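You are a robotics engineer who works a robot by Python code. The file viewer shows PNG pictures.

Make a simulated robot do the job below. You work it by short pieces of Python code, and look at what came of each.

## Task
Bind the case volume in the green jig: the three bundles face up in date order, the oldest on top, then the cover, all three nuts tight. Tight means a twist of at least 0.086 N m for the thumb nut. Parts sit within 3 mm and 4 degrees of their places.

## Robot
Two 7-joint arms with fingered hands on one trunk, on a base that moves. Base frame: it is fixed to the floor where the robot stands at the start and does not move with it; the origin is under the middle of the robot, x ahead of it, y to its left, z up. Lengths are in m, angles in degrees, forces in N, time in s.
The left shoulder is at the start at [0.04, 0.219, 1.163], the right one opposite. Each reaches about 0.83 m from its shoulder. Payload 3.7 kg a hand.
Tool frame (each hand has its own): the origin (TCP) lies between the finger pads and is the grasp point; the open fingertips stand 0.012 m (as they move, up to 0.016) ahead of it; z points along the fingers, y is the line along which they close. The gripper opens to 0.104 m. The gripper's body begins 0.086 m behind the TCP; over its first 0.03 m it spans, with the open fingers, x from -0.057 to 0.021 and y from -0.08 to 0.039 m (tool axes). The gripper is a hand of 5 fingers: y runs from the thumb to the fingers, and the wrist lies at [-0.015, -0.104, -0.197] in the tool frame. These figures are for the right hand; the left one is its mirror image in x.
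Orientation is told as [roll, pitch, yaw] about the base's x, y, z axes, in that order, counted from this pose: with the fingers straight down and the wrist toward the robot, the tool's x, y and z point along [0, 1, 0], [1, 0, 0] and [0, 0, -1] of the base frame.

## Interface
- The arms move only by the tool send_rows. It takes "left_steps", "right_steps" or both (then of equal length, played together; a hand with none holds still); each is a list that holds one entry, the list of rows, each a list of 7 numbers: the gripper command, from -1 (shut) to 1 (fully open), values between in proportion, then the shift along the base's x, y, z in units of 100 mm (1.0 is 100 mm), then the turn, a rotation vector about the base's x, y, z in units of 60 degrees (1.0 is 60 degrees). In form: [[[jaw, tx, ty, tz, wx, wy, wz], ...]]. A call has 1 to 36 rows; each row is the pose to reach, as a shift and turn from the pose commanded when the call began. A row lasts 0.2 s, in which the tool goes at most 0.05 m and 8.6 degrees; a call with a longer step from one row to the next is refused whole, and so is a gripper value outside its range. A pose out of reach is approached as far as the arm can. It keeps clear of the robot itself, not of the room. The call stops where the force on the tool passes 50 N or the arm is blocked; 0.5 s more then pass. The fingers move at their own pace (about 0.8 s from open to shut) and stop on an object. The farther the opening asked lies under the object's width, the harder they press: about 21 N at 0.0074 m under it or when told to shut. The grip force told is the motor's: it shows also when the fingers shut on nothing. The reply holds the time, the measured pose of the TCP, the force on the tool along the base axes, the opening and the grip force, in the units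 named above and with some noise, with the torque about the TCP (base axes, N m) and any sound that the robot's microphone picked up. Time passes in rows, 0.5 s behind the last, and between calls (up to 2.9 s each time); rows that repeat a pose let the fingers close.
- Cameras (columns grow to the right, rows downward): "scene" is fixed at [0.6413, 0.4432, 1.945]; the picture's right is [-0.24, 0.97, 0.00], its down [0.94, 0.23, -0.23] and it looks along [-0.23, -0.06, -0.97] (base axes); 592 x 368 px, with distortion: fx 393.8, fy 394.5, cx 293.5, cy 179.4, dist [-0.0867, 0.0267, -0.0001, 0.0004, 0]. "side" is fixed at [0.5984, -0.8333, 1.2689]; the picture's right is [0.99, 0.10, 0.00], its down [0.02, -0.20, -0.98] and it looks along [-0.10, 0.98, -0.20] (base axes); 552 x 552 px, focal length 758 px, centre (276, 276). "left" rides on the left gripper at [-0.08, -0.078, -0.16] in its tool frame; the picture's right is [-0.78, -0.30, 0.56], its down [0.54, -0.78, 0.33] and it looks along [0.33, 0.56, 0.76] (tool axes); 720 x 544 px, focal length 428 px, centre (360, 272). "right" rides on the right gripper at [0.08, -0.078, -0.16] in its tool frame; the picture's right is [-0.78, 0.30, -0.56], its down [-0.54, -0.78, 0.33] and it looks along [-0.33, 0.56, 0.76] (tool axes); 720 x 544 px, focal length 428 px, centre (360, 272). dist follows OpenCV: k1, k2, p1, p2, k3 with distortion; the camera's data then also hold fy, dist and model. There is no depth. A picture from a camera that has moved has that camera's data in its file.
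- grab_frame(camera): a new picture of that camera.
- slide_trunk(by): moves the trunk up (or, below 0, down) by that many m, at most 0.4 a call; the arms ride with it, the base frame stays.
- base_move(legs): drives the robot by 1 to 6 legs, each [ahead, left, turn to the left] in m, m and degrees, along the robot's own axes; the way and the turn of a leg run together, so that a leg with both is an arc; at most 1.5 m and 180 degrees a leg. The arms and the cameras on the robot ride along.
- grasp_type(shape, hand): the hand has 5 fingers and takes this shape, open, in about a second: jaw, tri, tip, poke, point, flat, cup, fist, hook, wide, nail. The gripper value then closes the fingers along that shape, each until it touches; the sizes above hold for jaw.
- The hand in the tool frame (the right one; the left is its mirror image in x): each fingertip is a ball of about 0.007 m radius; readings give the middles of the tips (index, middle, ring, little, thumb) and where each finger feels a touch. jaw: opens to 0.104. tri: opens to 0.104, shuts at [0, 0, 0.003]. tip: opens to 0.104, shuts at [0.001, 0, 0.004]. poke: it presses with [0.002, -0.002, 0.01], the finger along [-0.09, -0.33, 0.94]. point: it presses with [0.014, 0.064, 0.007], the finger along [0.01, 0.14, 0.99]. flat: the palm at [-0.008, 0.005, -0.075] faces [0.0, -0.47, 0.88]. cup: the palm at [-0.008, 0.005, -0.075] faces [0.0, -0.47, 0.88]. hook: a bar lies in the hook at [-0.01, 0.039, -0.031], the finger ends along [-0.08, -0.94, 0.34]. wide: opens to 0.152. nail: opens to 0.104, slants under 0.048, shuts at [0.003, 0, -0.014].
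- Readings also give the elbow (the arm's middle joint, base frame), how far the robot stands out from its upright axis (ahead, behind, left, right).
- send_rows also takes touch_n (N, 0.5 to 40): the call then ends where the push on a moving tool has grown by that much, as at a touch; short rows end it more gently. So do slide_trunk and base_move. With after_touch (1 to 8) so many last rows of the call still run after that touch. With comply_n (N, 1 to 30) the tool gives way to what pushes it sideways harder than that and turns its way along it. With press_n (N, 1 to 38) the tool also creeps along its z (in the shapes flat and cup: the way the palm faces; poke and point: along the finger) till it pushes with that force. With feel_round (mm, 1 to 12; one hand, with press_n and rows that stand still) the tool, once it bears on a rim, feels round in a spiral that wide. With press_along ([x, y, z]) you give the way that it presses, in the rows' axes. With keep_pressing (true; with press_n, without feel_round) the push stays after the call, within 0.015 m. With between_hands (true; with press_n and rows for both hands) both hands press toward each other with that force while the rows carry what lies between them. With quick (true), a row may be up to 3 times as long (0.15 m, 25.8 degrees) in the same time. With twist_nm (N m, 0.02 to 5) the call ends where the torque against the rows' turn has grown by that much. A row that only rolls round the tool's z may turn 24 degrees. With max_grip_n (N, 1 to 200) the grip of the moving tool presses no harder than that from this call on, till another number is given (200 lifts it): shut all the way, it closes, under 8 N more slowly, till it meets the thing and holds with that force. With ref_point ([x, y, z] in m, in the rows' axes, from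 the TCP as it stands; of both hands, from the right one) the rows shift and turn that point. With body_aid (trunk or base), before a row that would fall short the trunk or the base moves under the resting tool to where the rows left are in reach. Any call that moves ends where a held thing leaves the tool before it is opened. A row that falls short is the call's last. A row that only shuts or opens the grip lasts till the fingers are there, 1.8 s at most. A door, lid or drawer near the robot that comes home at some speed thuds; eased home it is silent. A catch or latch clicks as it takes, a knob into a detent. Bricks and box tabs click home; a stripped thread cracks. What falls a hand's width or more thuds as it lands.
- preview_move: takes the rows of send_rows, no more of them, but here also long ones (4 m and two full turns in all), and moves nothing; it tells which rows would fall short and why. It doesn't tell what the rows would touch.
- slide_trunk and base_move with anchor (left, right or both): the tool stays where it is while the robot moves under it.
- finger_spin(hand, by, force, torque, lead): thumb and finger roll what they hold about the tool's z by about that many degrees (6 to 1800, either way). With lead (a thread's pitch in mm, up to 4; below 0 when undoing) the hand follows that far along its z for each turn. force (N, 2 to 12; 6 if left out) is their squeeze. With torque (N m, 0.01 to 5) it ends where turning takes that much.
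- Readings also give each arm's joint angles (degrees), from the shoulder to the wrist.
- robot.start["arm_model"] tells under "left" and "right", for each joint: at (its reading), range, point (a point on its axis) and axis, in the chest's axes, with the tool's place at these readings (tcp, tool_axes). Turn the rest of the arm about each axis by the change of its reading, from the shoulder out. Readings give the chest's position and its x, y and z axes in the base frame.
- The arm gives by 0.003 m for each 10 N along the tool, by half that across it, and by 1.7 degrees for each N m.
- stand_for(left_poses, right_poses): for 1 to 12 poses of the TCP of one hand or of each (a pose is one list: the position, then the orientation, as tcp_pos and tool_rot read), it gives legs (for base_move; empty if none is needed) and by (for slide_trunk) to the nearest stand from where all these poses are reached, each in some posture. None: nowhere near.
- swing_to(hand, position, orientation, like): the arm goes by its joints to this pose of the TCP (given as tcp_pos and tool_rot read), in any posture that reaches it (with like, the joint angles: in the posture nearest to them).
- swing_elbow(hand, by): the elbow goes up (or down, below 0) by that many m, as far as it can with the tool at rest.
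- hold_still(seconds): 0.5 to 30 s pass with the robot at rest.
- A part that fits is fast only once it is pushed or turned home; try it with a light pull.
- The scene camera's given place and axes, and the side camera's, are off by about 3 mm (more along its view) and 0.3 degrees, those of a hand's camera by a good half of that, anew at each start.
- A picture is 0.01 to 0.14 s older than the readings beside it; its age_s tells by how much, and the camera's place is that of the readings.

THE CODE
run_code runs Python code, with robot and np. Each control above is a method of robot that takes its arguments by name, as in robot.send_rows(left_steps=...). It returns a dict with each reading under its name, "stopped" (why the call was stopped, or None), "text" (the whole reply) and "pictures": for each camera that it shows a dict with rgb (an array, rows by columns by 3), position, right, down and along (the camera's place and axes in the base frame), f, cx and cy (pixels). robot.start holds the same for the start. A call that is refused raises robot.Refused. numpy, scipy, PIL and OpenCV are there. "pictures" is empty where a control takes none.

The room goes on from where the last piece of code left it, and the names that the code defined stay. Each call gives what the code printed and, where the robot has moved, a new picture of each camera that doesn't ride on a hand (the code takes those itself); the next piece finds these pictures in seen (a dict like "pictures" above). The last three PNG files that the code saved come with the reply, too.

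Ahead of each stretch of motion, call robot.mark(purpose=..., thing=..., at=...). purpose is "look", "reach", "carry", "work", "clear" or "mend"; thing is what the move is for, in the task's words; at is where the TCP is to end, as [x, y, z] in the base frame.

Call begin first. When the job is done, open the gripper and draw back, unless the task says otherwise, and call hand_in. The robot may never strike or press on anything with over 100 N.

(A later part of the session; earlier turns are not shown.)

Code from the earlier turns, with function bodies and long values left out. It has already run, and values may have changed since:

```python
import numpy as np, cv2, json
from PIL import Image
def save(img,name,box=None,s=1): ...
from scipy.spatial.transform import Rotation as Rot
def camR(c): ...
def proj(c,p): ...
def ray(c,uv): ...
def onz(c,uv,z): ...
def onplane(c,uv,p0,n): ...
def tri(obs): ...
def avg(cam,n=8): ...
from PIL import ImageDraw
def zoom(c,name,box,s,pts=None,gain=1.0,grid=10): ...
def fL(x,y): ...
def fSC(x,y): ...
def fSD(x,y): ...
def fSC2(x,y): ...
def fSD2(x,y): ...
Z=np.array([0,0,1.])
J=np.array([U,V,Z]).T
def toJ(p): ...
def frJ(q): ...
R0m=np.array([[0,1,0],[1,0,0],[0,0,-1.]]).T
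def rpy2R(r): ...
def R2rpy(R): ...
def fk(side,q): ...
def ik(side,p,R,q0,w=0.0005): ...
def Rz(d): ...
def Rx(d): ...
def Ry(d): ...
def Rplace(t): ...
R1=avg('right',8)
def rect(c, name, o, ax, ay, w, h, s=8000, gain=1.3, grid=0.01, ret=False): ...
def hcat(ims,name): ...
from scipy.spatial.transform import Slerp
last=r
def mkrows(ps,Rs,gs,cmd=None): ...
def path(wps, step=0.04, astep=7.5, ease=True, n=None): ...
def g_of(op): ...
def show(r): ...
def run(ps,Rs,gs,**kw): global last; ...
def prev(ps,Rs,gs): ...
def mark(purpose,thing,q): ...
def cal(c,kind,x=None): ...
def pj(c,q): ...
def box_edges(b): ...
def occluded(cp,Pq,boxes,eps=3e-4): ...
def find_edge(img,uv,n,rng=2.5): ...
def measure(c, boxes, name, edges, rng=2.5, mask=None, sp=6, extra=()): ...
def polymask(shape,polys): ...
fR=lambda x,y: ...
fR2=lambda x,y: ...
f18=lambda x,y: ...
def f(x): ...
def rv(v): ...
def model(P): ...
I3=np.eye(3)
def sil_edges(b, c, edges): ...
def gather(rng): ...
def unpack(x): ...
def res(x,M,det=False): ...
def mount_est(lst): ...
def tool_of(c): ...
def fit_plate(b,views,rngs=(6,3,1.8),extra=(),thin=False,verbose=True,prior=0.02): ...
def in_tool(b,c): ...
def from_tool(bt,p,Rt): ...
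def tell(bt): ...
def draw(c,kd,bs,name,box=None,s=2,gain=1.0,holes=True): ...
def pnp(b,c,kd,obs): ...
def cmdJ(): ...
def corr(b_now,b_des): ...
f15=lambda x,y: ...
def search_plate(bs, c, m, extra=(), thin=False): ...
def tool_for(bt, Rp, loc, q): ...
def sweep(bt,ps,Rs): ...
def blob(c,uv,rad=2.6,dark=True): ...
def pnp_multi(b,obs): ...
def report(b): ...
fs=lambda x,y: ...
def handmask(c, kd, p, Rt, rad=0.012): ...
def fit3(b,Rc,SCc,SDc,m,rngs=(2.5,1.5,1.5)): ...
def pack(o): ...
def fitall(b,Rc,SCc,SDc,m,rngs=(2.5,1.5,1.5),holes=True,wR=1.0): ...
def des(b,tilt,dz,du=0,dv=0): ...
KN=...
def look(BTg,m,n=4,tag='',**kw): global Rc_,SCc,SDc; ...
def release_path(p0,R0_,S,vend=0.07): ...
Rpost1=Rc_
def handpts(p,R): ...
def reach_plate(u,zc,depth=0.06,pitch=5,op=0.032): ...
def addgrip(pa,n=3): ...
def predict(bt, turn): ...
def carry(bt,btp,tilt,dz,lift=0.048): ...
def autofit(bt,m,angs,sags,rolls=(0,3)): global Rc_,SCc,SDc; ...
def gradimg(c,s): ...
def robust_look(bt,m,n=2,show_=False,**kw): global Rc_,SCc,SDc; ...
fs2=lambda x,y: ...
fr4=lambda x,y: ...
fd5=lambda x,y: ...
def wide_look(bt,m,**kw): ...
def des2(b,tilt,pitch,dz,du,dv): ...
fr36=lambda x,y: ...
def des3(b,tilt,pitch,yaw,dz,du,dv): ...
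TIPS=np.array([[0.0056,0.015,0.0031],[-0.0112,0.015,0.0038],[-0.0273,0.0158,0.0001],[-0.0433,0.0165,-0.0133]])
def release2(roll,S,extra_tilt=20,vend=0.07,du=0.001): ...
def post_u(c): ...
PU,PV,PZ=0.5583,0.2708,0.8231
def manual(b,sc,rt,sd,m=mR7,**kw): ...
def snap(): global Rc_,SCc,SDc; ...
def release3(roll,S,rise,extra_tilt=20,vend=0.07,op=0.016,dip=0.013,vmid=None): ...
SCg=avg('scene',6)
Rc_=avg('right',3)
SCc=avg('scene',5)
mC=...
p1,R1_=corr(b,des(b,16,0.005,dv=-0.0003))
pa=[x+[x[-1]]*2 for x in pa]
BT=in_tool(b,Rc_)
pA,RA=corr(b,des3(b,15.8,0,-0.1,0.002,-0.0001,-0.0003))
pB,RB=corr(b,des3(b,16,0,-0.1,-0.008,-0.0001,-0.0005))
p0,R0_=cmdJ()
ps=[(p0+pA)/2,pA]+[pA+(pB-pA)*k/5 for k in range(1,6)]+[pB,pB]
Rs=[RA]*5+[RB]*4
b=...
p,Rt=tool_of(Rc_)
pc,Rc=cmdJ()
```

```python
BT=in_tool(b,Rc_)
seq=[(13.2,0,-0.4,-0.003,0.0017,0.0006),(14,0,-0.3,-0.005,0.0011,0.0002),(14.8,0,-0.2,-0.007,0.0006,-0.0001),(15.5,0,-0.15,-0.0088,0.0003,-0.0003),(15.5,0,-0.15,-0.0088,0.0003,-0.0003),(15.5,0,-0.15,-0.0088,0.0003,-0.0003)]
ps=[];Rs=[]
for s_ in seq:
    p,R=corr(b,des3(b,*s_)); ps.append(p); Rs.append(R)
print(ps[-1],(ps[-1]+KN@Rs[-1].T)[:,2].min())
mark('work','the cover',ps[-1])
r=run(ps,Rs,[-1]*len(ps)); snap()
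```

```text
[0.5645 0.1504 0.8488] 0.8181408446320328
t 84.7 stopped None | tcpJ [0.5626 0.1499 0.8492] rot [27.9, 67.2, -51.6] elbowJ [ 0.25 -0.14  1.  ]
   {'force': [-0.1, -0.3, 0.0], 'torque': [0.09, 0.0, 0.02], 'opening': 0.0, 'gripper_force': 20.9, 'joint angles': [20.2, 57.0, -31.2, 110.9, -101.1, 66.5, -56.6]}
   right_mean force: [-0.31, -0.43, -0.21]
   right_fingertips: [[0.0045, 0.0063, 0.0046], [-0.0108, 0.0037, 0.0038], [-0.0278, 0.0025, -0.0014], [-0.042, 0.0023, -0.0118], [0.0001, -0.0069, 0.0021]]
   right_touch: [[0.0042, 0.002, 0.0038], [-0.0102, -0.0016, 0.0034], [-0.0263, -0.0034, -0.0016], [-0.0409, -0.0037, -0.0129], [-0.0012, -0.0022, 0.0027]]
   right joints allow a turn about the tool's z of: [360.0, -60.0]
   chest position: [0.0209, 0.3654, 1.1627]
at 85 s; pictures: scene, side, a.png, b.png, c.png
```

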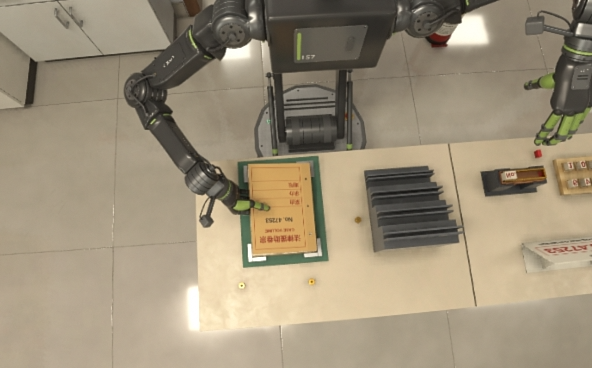

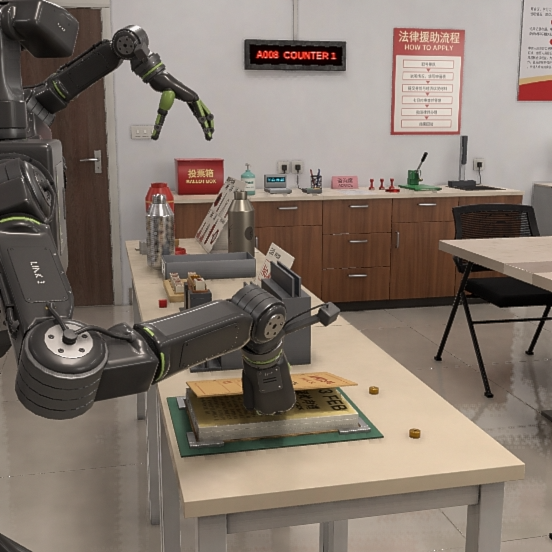

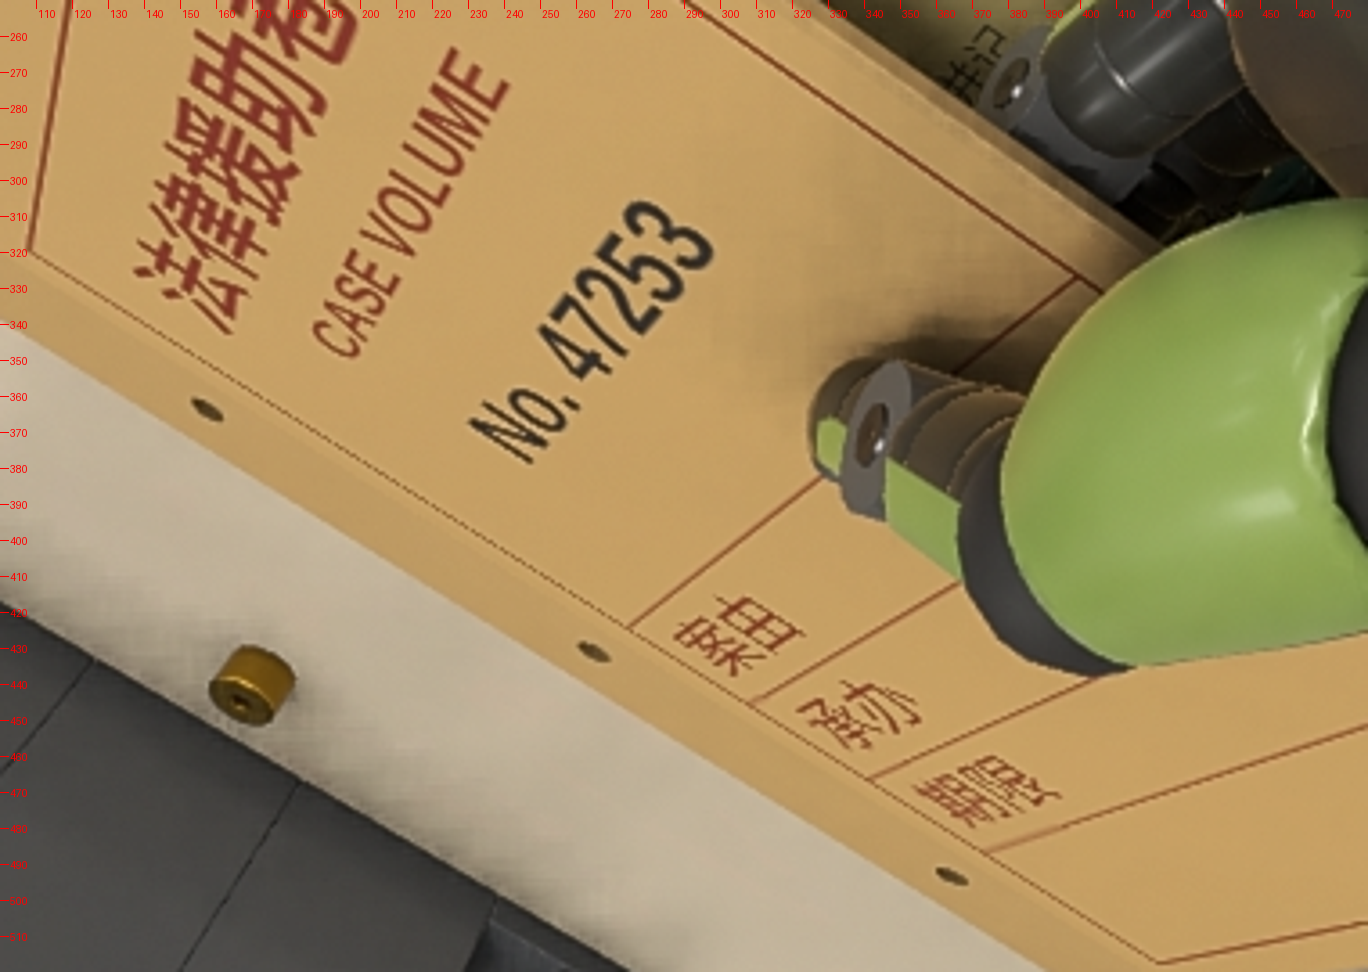

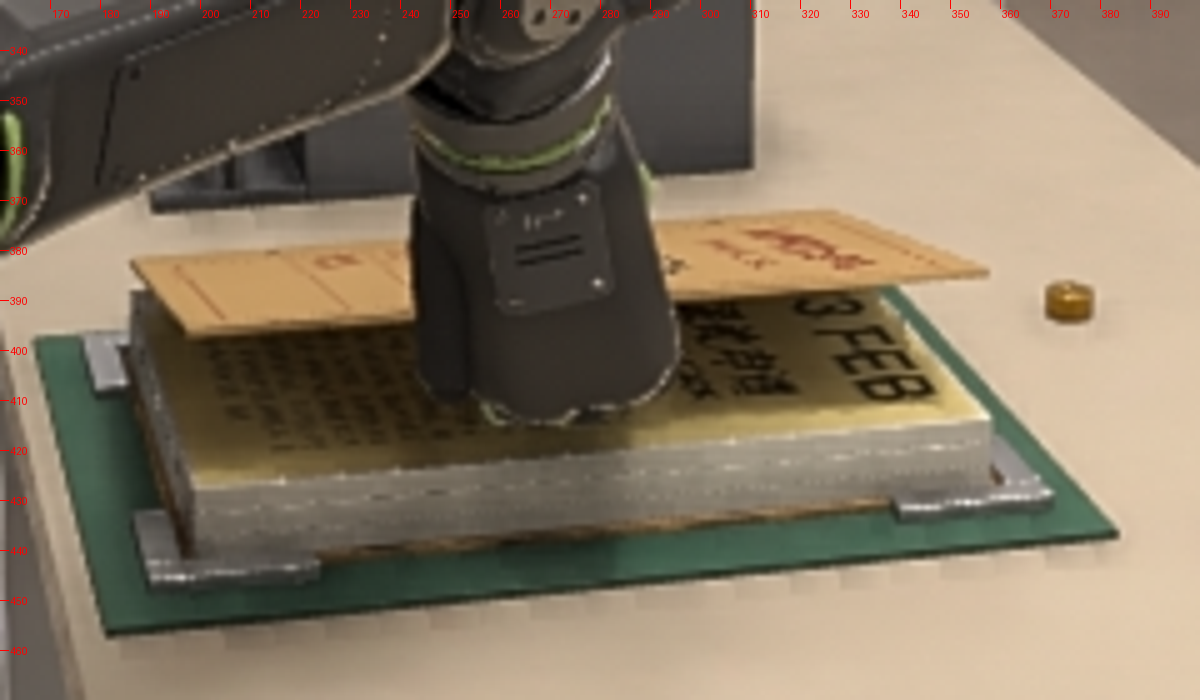

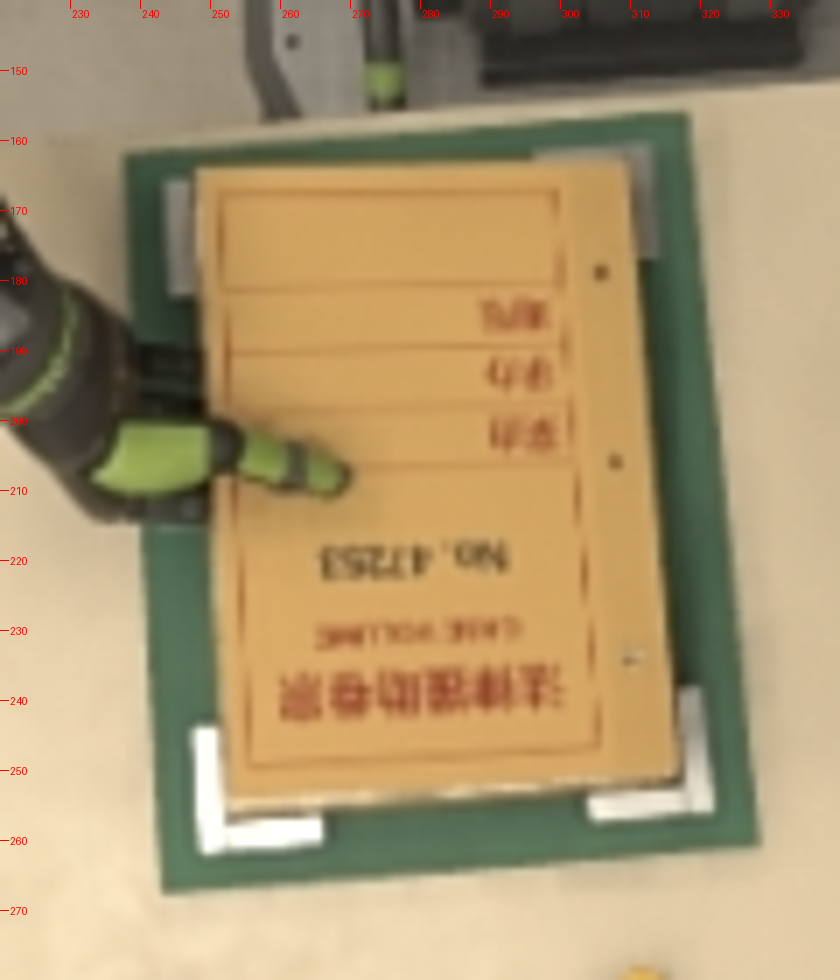

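```python
b=manual(b,[(601,273),(616,462),(634,657)],[([x,0.076,0.0015],fr36(*u)) for x,u in [(0.08,(208,410)),(0,(594,652)),(-0.08,(952,876))]],[([-0.1285,-0.091,0.0],(188,333)),([0.1285,-0.091,0.0],(990,272))],m=mC,holes=False)
p,Rt=tool_of(Rc_); pc,Rc=cmdJ(); print(p,pc,Rot.from_matrix(Rt@Rc.T).as_rotvec(degrees=True))
BT=in_tool(b,Rc_)
hs=b[0]+b[1]@[0,0.076,-0.0015]-[PU,PV,PZ]; e=Rot.from_matrix(b[1]).as_euler('xyz',degrees=True)
ps=[];Rs=[]
for k in (0.3,0.6,0.9,1.1,1.1,1.1):
    p,R=corr(b,des3(b,-e[0],e[1],e[2]*(1-0.7*k),hs[2],hs[0]*(1-k),hs[1]*(1-k)-0.0004*k)); ps.append(p); Rs.append(R)
print(ps[-1])
r=run(ps,Rs,[-1]*len(ps)); snap()
```

```text
pnp res [ 0.1  0.4  0.2  0.3  0.4 -0.4 -0.2 -0.3  0.2  0.1  0.1  0.2 -0.1  0.1  0.1 -0.1]
res R,S,D,M [(166, 0.21), (96, 0.32), (64, 0.23), (58, 0.2)] holes [] dcam [ 0.3 -1.4  0.5  2.  -3.4 -4.7]
plate rpy [-12.45   0.42  -0.48]
  hole bottom - post tip (mm) [ 1.8  1.6 -1. ]
  hole bottom - post tip (mm) [ 1.8  0.9 -1.6]
  hole bottom - post tip (mm) [ 1.8  0.2 -2.2]
plate in tool: centre [-0.0117 -0.0083  0.046 ] turn [ 8.42 -8.42  8.82]
[0.5647 0.151  0.8496] [0.5645 0.1504 0.8488] [-0.2546  0.1541 -0.1692]
[0.5633 0.149  0.8488]
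t 86.0 stopped None | tcpJ [0.5625 0.1505 0.8488] rot [27.8, 67.3, -51.2] elbowJ [ 0.25 -0.14  1.  ]
   {'force': [1.3, -0.9, -1.1], 'torque': [0.03, -0.04, -0.05], 'opening': 0.0, 'gripper_force': 21.2, 'joint angles': [20.0, 57.3, -31.1, 110.9, -100.7, 66.5, -57.2]}
   right_mean force: [0.85, -0.64, -0.09]
   right_fingertips: [[0.0045, 0.0063, 0.0046], [-0.0127, 0.0046, 0.0047], [-0.0278, 0.0025, -0.0014], [-0.0431, 0.0015, -0.0126], [0.0001, -0.0069, 0.0021]]
   right_touch: [[0.0049, 0.0028, 0.0035], [-0.0104, -0.0006, 0.0042], [-0.0275, -0.0027, -0.0024], [-0.0419, -0.0036, -0.0135], [-0.0008, -0.0015, 0.0028]]
   right joints allow a turn about the tool's z of: [360.0, -60.0]
   chest position: [0.021, 0.3655, 1.1627]
at 86 s; pictures: scene, side, a.png, b.png, c.png
```

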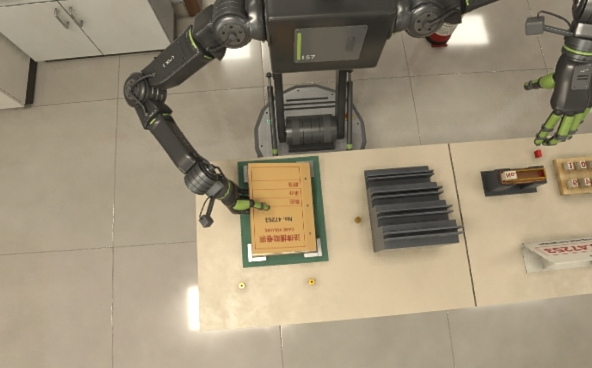

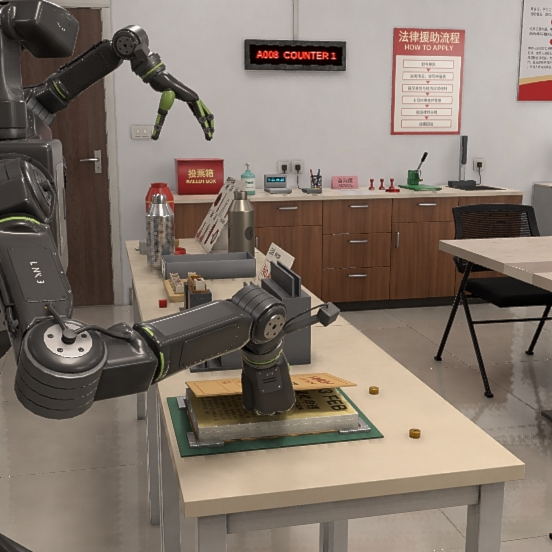

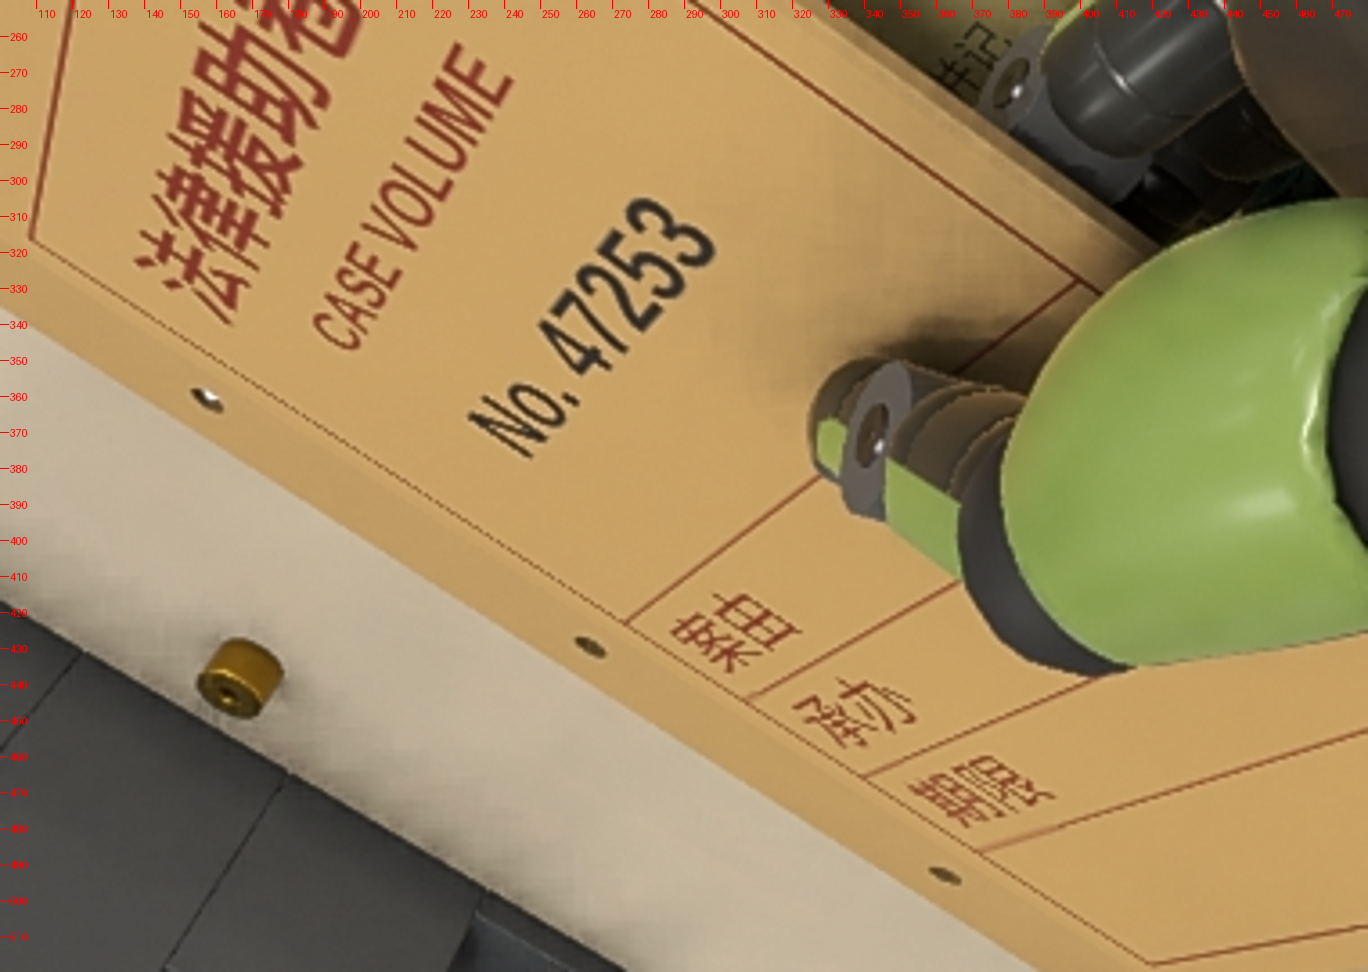

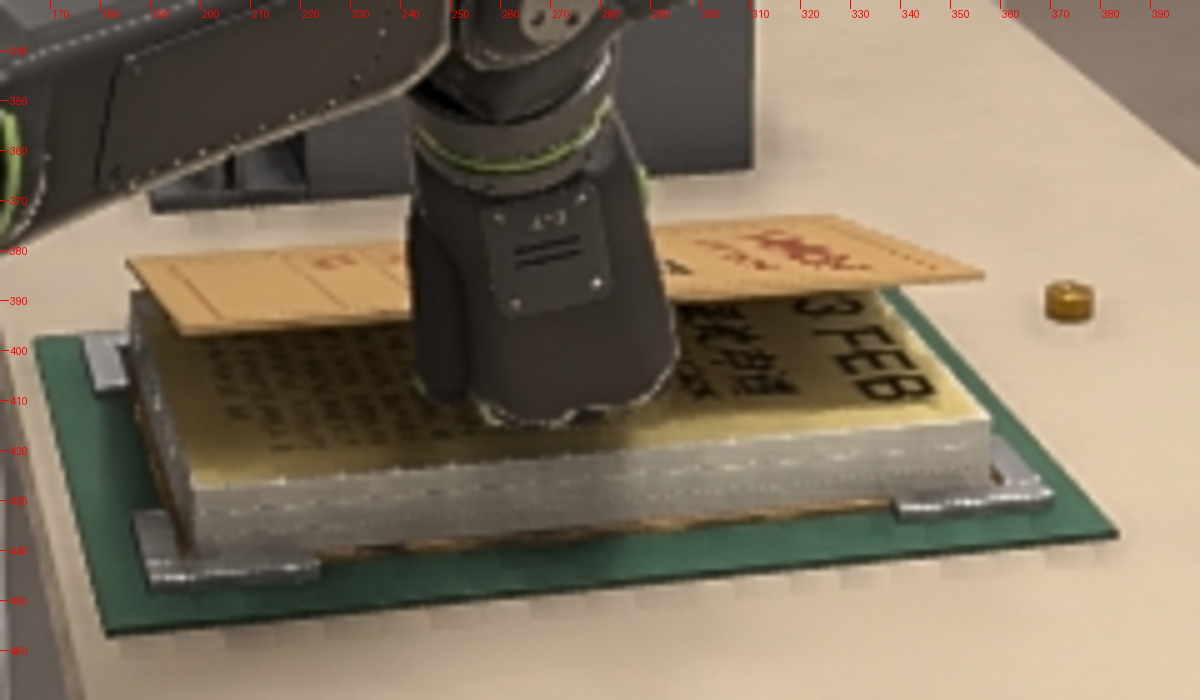

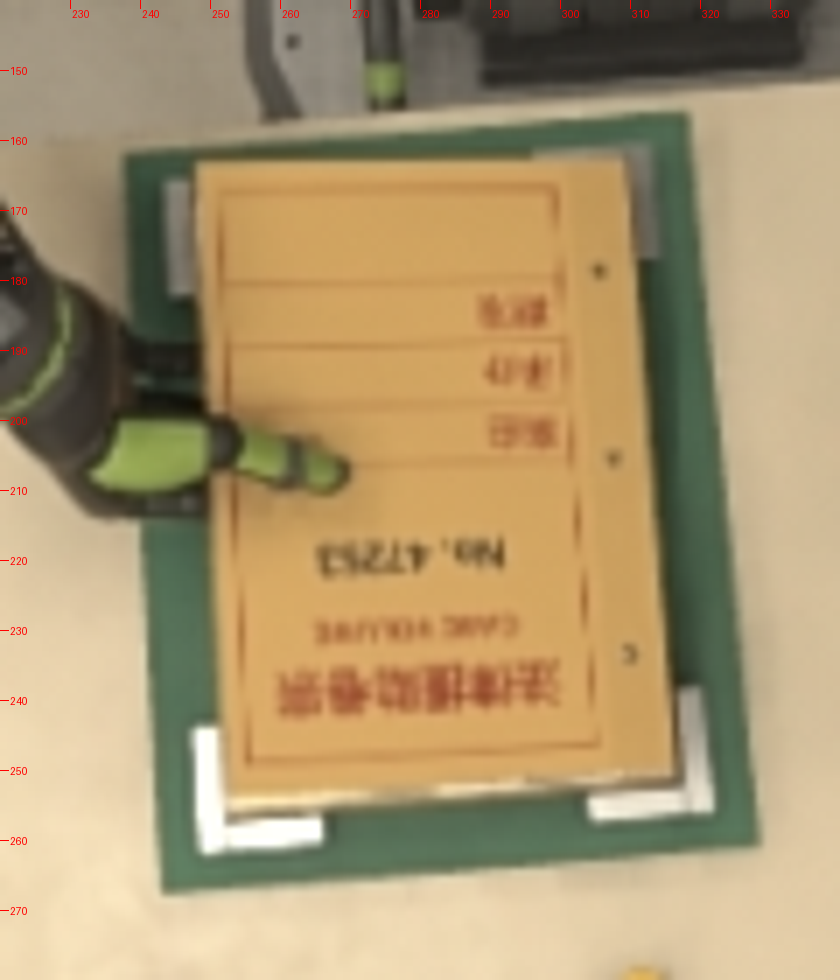

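```python
b=manual(b,[(599,271),(614,459),(631,654)],[([x,0.076,0.0015],fr36(*u)) for x,u in [(0.08,(208,400)),(0,(590,647)),(-0.08,(945,875))]],[([-0.1285,-0.091,0.0],(183,332)),([0.1285,-0.091,0.0],(985,275))],m=mC,holes=False)
BT=in_tool(b,Rc_)
hs=b[0]+b[1]@[0,0.076,-0.0015]-[PU,PV,PZ]; e=Rot.from_matrix(b[1]).as_euler('xyz',degrees=True)
ps=[];Rs=[]
for k in (0.33,0.66,1,1,1):
    p,R=corr(b,des3(b,-e[0],e[1]*(1-k),e[2]*(1-k),hs[2],hs[0]*(1-k)+0.0002*k,hs[1]*(1-k)-0.0012*k)); ps.append(p); Rs.append(R)
print(ps[-1]-cmdJ()[0])
r=run(ps,Rs,[-1]*len(ps)); snap()
```

```text
pnp res [ 0.2  0.   0.2  0.2 -0.   0.  -0.2  0.1  0.2 -0.   0.1 -0.  -0.1 -0.1  0.2  0.1]
res R,S,D,M [(166, 0.13), (91, 0.2), (63, 0.14), (60, 0.04)] holes [] dcam [ 0.3 -0.8  0.1  0.3 -1.7 -2.7]
plate rpy [-12.64   0.69  -0.59]
  hole bottom - post tip (mm) [ 0.   1.2 -1.1]
  hole bottom - post tip (mm) [-0.   0.4 -2.1]
  hole bottom - post tip (mm) [-0.  -0.5 -3.1]
plate in tool: centre [-0.0112 -0.0084  0.0462] turn [ 8.13 -7.98  9.15]
[ 0.0011 -0.0015  0.0001]
t 87.8 stopped None | tcpJ [0.5636 0.1497 0.8482] rot [28.8, 67.0, -49.8] elbowJ [ 0.25 -0.14  1.  ]
   {'force': [-1.6, 2.9, -2.0], 'torque': [-0.01, 0.01, -0.04], 'opening': 0.0, 'gripper_force': 20.8, 'joint angles': [20.1, 57.3, -31.1, 110.4, -100.4, 66.4, -58.4]}
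   right_mean force: [-0.86, 1.32, -1.25]
   right_fingertips: [[0.0045, 0.0063, 0.0046], [-0.0127, 0.0046, 0.0047], [-0.0278, 0.0025, -0.0014], [-0.0433, 0.0012, -0.0136], [0.0001, -0.0069, 0.0021]]
   right_touch: [[0.0047, 0.0027, 0.004], [-0.0111, -0.0007, 0.0044], [-0.0275, -0.0036, -0.0008], -, [-0.0011, -0.002, 0.0033]]
   right joints allow a turn about the tool's z of: [360.0, -60.0]
   chest position: [0.0208, 0.3661, 1.1627]
at 88 s; pictures: scene, side, a.png, b.png, c.png
```

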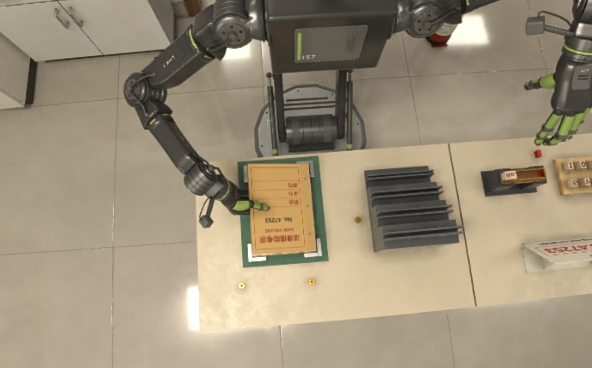

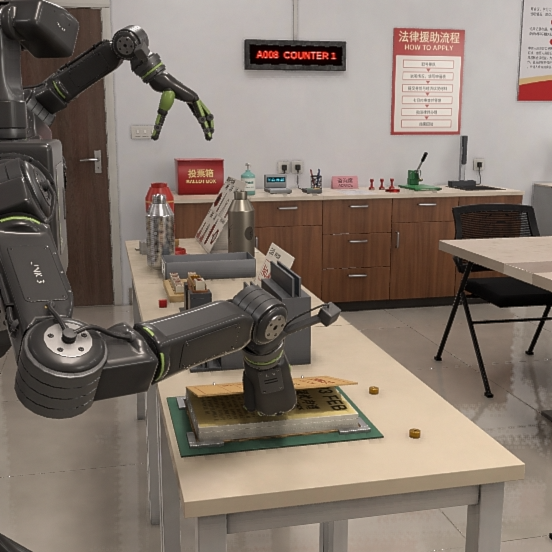

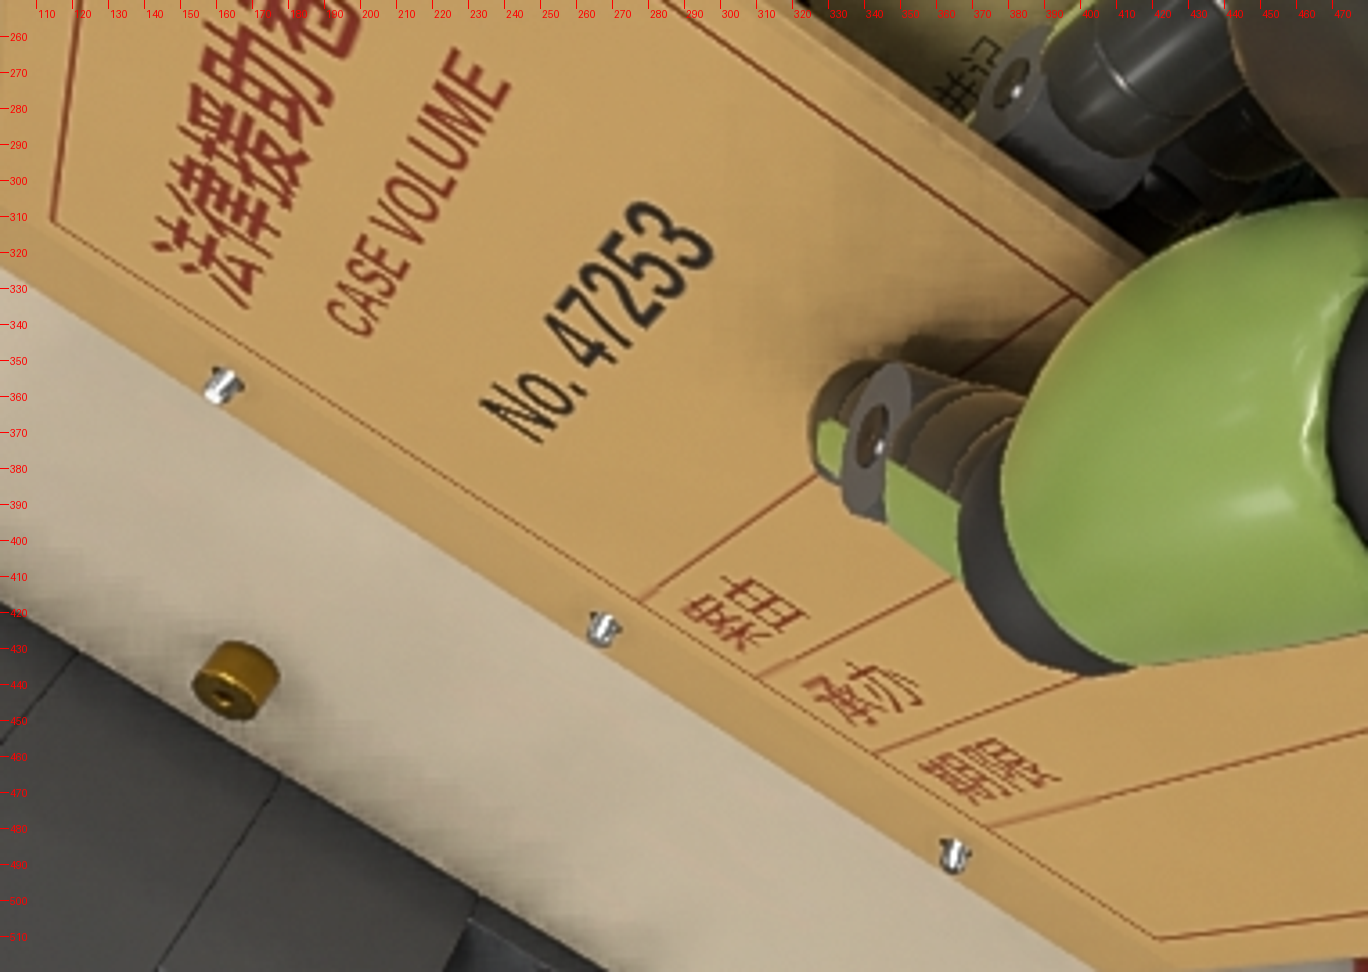

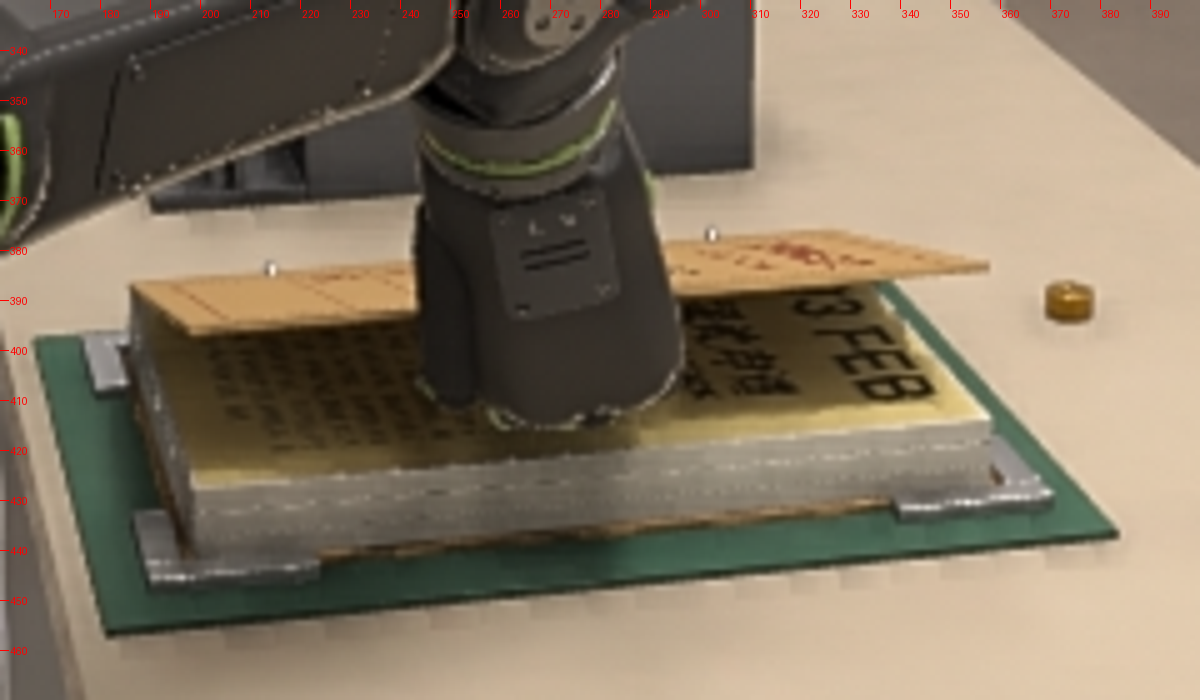

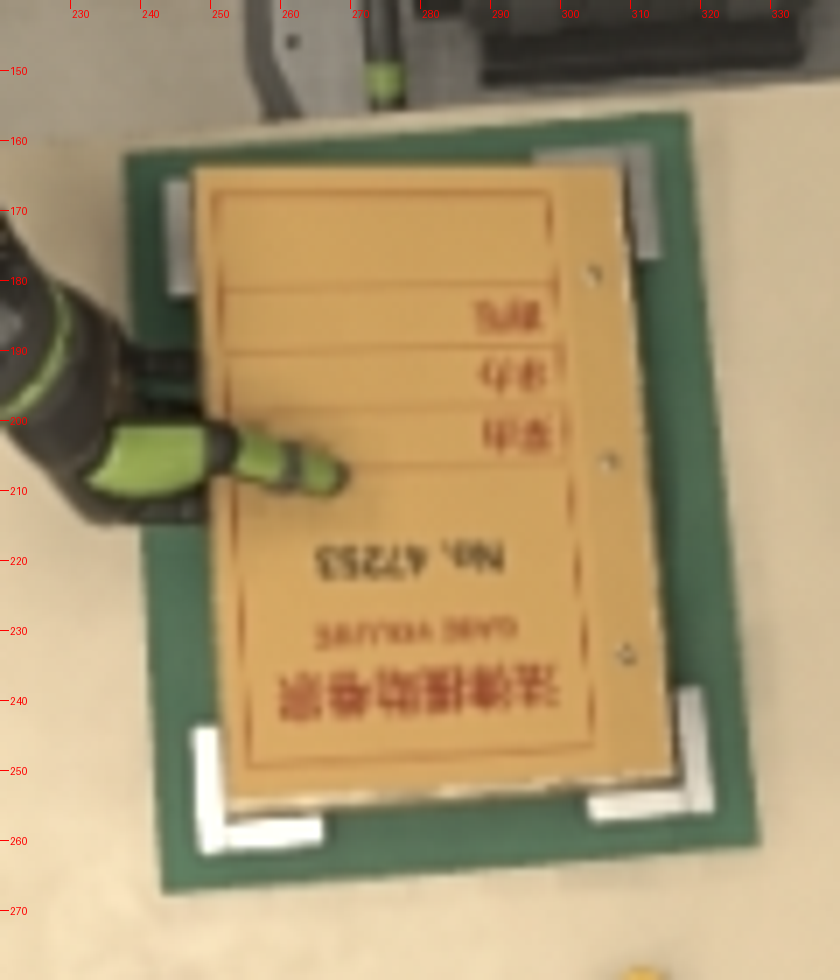

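```python
p0,R0_=cmdJ(); n=Rx(-15.5)@Z
for a in (0,5,7,9,11): print(a,((TIPS@(Ry(a)@R0_).T)@n*1000).round(1))
pa=release3(8,0.815,0.001,extra_tilt=13,op=0.012,dip=0.011,vend=0.075)
mark('clear','the cover',pa[0][-1])
r=run(*pa)
Rc_=avg('right',3); SCc=avg('scene',4); SDc=avg('side',4); Rpost4=Rc_
bflat=(np.array([PU,PV-0.076,0.812]),I3,b[2])
draw(Rc_,'right',[bflat],'a.png',s=1.5); draw(SDc,'side',[bflat],'b.png',box=(160,330,400,470),s=5); draw(SCc,'scene',[bflat],'c.png',box=(220,140,340,280),s=7)
```

```text
0 [-14.1 -16.9 -20.  -22.4]
5 [-14.7 -16.1 -17.9 -18.8]
7 [-14.9 -15.8 -17.1 -17.3]
9 [-15.1 -15.5 -16.2 -15.8]
11 [-15.3 -15.1 -15.2 -14.3]
[0.564 0.147 0.849] clearance 1.6
[0.564 0.146 0.85 ] clearance 2.8
[0.564 0.14  0.849] clearance 3.4
[0.564 0.129 0.848] clearance 32.2
[0.564 0.118 0.846] clearance 32.1
[0.564 0.108 0.842] clearance 30.6
[0.564 0.098 0.837] clearance 27.7
[0.564 0.087 0.836] clearance 27.3
[0.564 0.079 0.836] clearance 27.8
[0.564 0.075 0.837] clearance 28.3
t 90.8 stopped None | tcpJ [0.565  0.0756 0.8365] rot [7.6, 56.1, -69.4] elbowJ [ 0.26 -0.15  1.03]
   {'force': [0.3, -0.7, 0.1], 'torque': [0.01, -0.01, -0.02], 'opening': 0.013, 'gripper_force': 0.0, 'joint angles': [27.5, 61.0, -34.6, 104.6, -101.4, 79.1, -58.9]}
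   right_fingertips: [[0.0059, 0.0128, 0.0046], [-0.0116, 0.0131, 0.0038], [-0.028, 0.0144, 0.0002], [-0.0416, 0.016, -0.0131], [0.0003, -0.0143, 0.0034]]
   right joints allow a turn about the tool's z of: [280.0, -70.0]
   chest position: [0.0211, 0.3654, 1.1627]
at 91 s; pictures: scene, side, a.png, b.png, c.png
```

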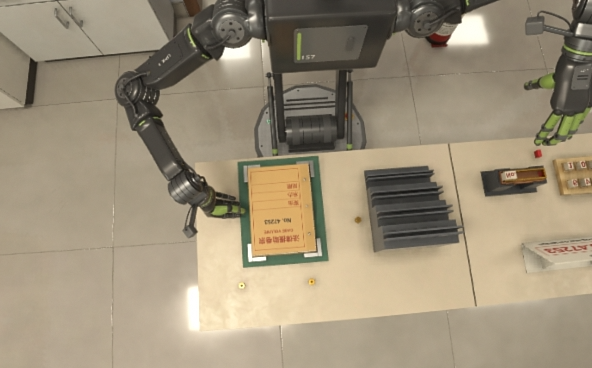

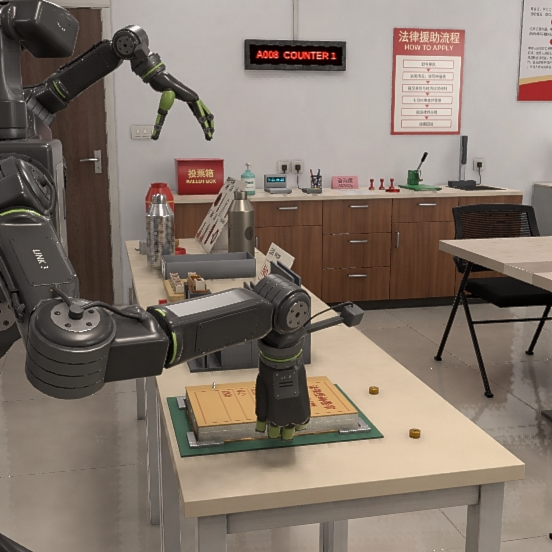

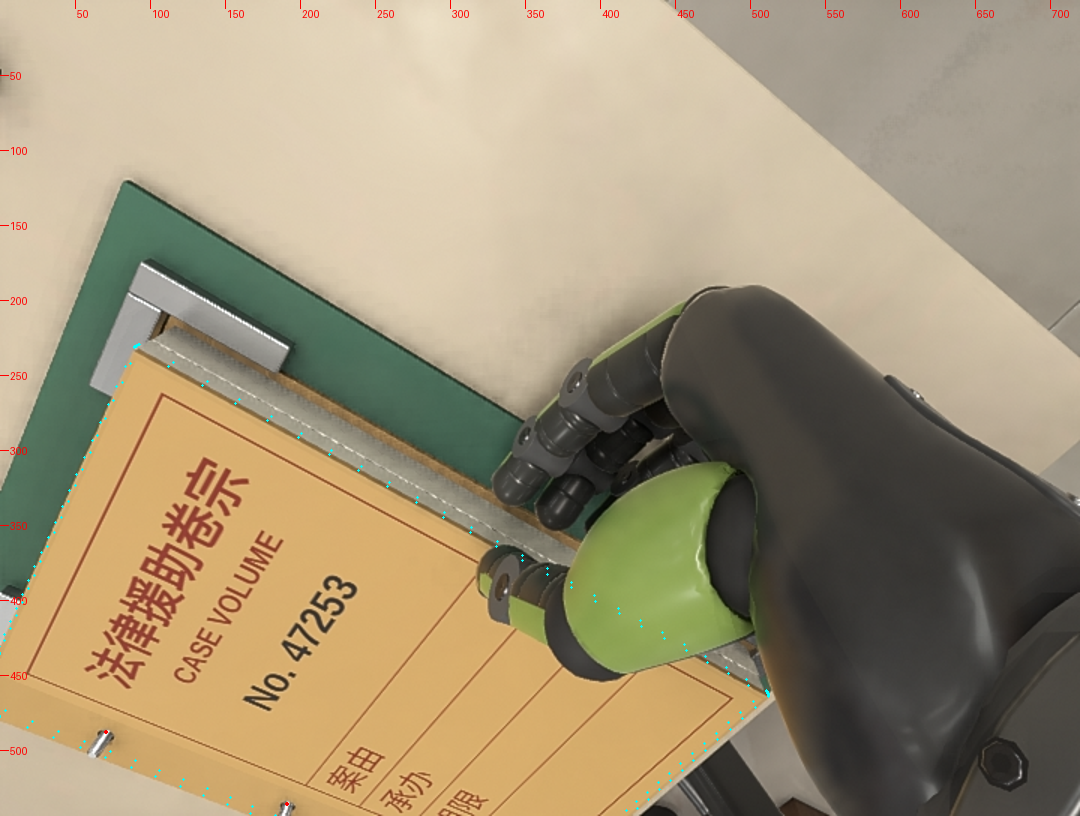

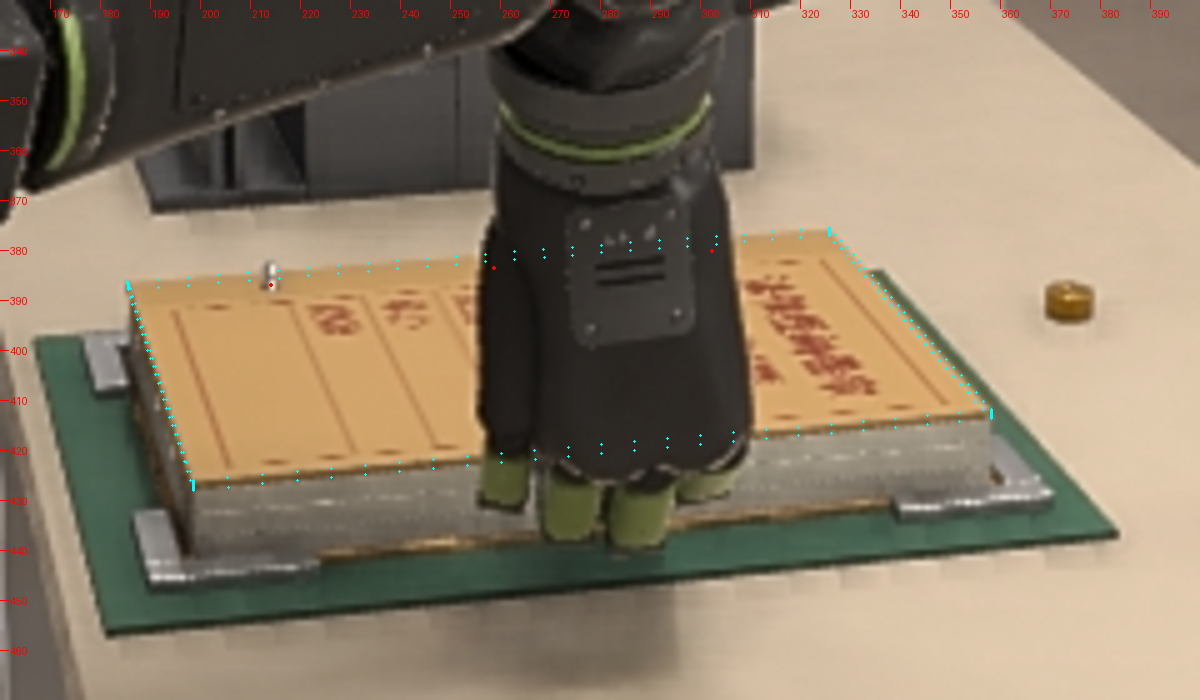

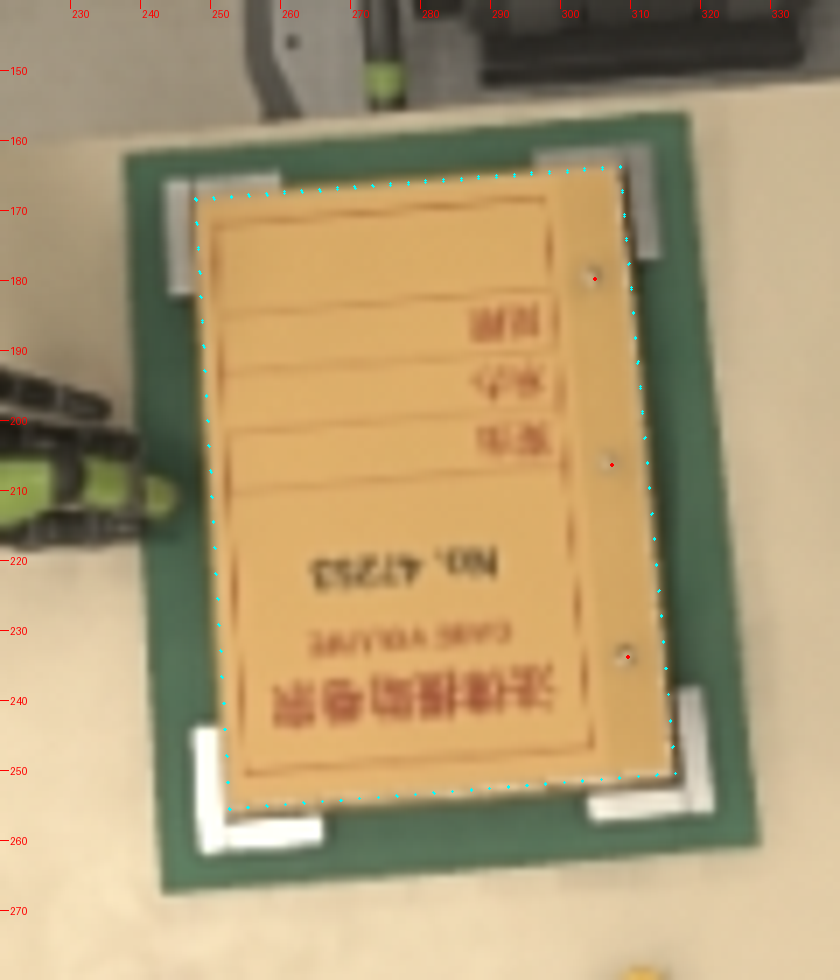

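```python
def Rdown(yaw): return Rz(yaw)@R0m
NUT={'A':np.array([0.6063,0.4182]),'B':np.array([0.7727,0.2656]),'C':np.array([0.7684,0.0653])}
def ring(q,rad,z,n=24): 
    a=np.linspace(0,2*np.pi,n,endpoint=False); return np.c_[q[0]+rad*np.cos(a),q[1]+rad*np.sin(a),np.full(n,z)]
def nutview(c,kd,q,rad=0.008,z0=0.7805,z1=0.7905,half=26,s=9,extra=None):
    cc=cal(c,kd); u=pj(cc,[q[0],q[1],(z0+z1)/2])[0].astype(int); box=(u[0]-half,u[1]-half,u[0]+half,u[1]+half)
    P_=np.vstack([ring(q,rad,z1),ring(q,rad,z0),[[q[0],q[1],z1]]]+([extra] if extra is not None else []))
    im=Image.fromarray(c['rgb']).crop(box).resize((2*half*s,2*half*s),Image.BICUBIC); d=ImageDraw.Draw(im)
    for w in (pj(cc,P_)-box[:2])*s: d.ellipse([w[0]-1,w[1]-1,w[0]+1,w[1]+1],fill=(0,255,255))
    return im
hcat([nutview(Rpost1,'right',NUT['C']),nutview(Rpost1,'right',NUT['B']),nutview(R1,'right',NUT['A'])],'a.png')
p0,R0_=cmdJ(); Rn=Rdown(10); sl=Slerp([0,1],Rot.from_matrix([R0_,Rn]))
pa=path([(np.array([0.60,0.062,0.885]),sl(0.3).as_matrix(),-0.2),(np.array([0.69,0.06,0.89]),sl(0.7).as_matrix(),0.6),(np.array([0.7684,0.0653,0.835]),Rn,1)],step=0.035,astep=7.5)
print(len(pa[0])); prev(*pa)
for yaw in (0,15,30):
    q=np.array(last['right_joint angles'])
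    for k,p in [('C',[.768,.065,.79]),('p3',[.638,.271,.83]),('B',[.773,.266,.79]),('p2',[.558,.271,.83]),('A',[.606,.418,.79]),('p1',[.478,.271,.83])]:
        ch=np.array(last['chest position']); Rb=Rz(18.1)
        q,e,Pj=ik('right',Rb.T@(frJ(p)-ch),Rb.T@J@Rdown(yaw),q); print(yaw,k,q.round(0),round(e,4))
```

```text
17
every row is in reach
right fingertips at the last pose, as now bent (base frame): [[0.715, 0.317, 0.831], [0.723, 0.302, 0.831], [0.732, 0.288, 0.835], [0.74, 0.276, 0.847], [0.694, 0.299, 0.832]]
0 C [  72.   40.  -93.   69. -125.   42. -134.] 0.0
0 p3 [  81.   28. -104.  104. -142.   70.  -90.] 0.0
0 B [  78.   15. -105.   63. -130.   50. -111.] 0.0
0 p2 [  83.   29. -110.  120. -146.   79.  -76.] 0.0
0 A [  79.    1. -111.   87. -139.   73.  -76.] 0.0
0 p1 [  86.   25. -120.  133. -149.   88.  -60.] 0.0
15 C [  72.   41.  -93.   65. -107.   35. -163.] 0.0
15 p3 [  76.   33.  -98.  104. -141.   62. -109.] 0.0
15 B [  77.   17. -103.   62. -122.   40. -131.] 0.0
15 p2 [  75.   36. -102.  121. -149.   71.  -98.] 0.0
15 A [  77.    6. -108.   90. -143.   65.  -92.] 0.0
15 p1 [  75.   36. -109.  135. -156.   81.  -85.] 0.0
30 C [  86.   39. -121.   68.  -90.   20. -172.] 0.0097
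30 p3 [  80.   35. -102.  102. -133.   49. -126.] 0.0
30 B [  77.   18. -103.   58. -104.   34. -161.] 0.0
30 p2 [  71.   41.  -96.  120. -144.   60. -118.] 0.0
30 A [  74.   11. -104.   91. -142.   56. -110.] 0.0
30 p1 [  66.   43.  -98.  134. -154.   71. -109.] 0.0
at 91 s; pictures: scene, side, a.png
```

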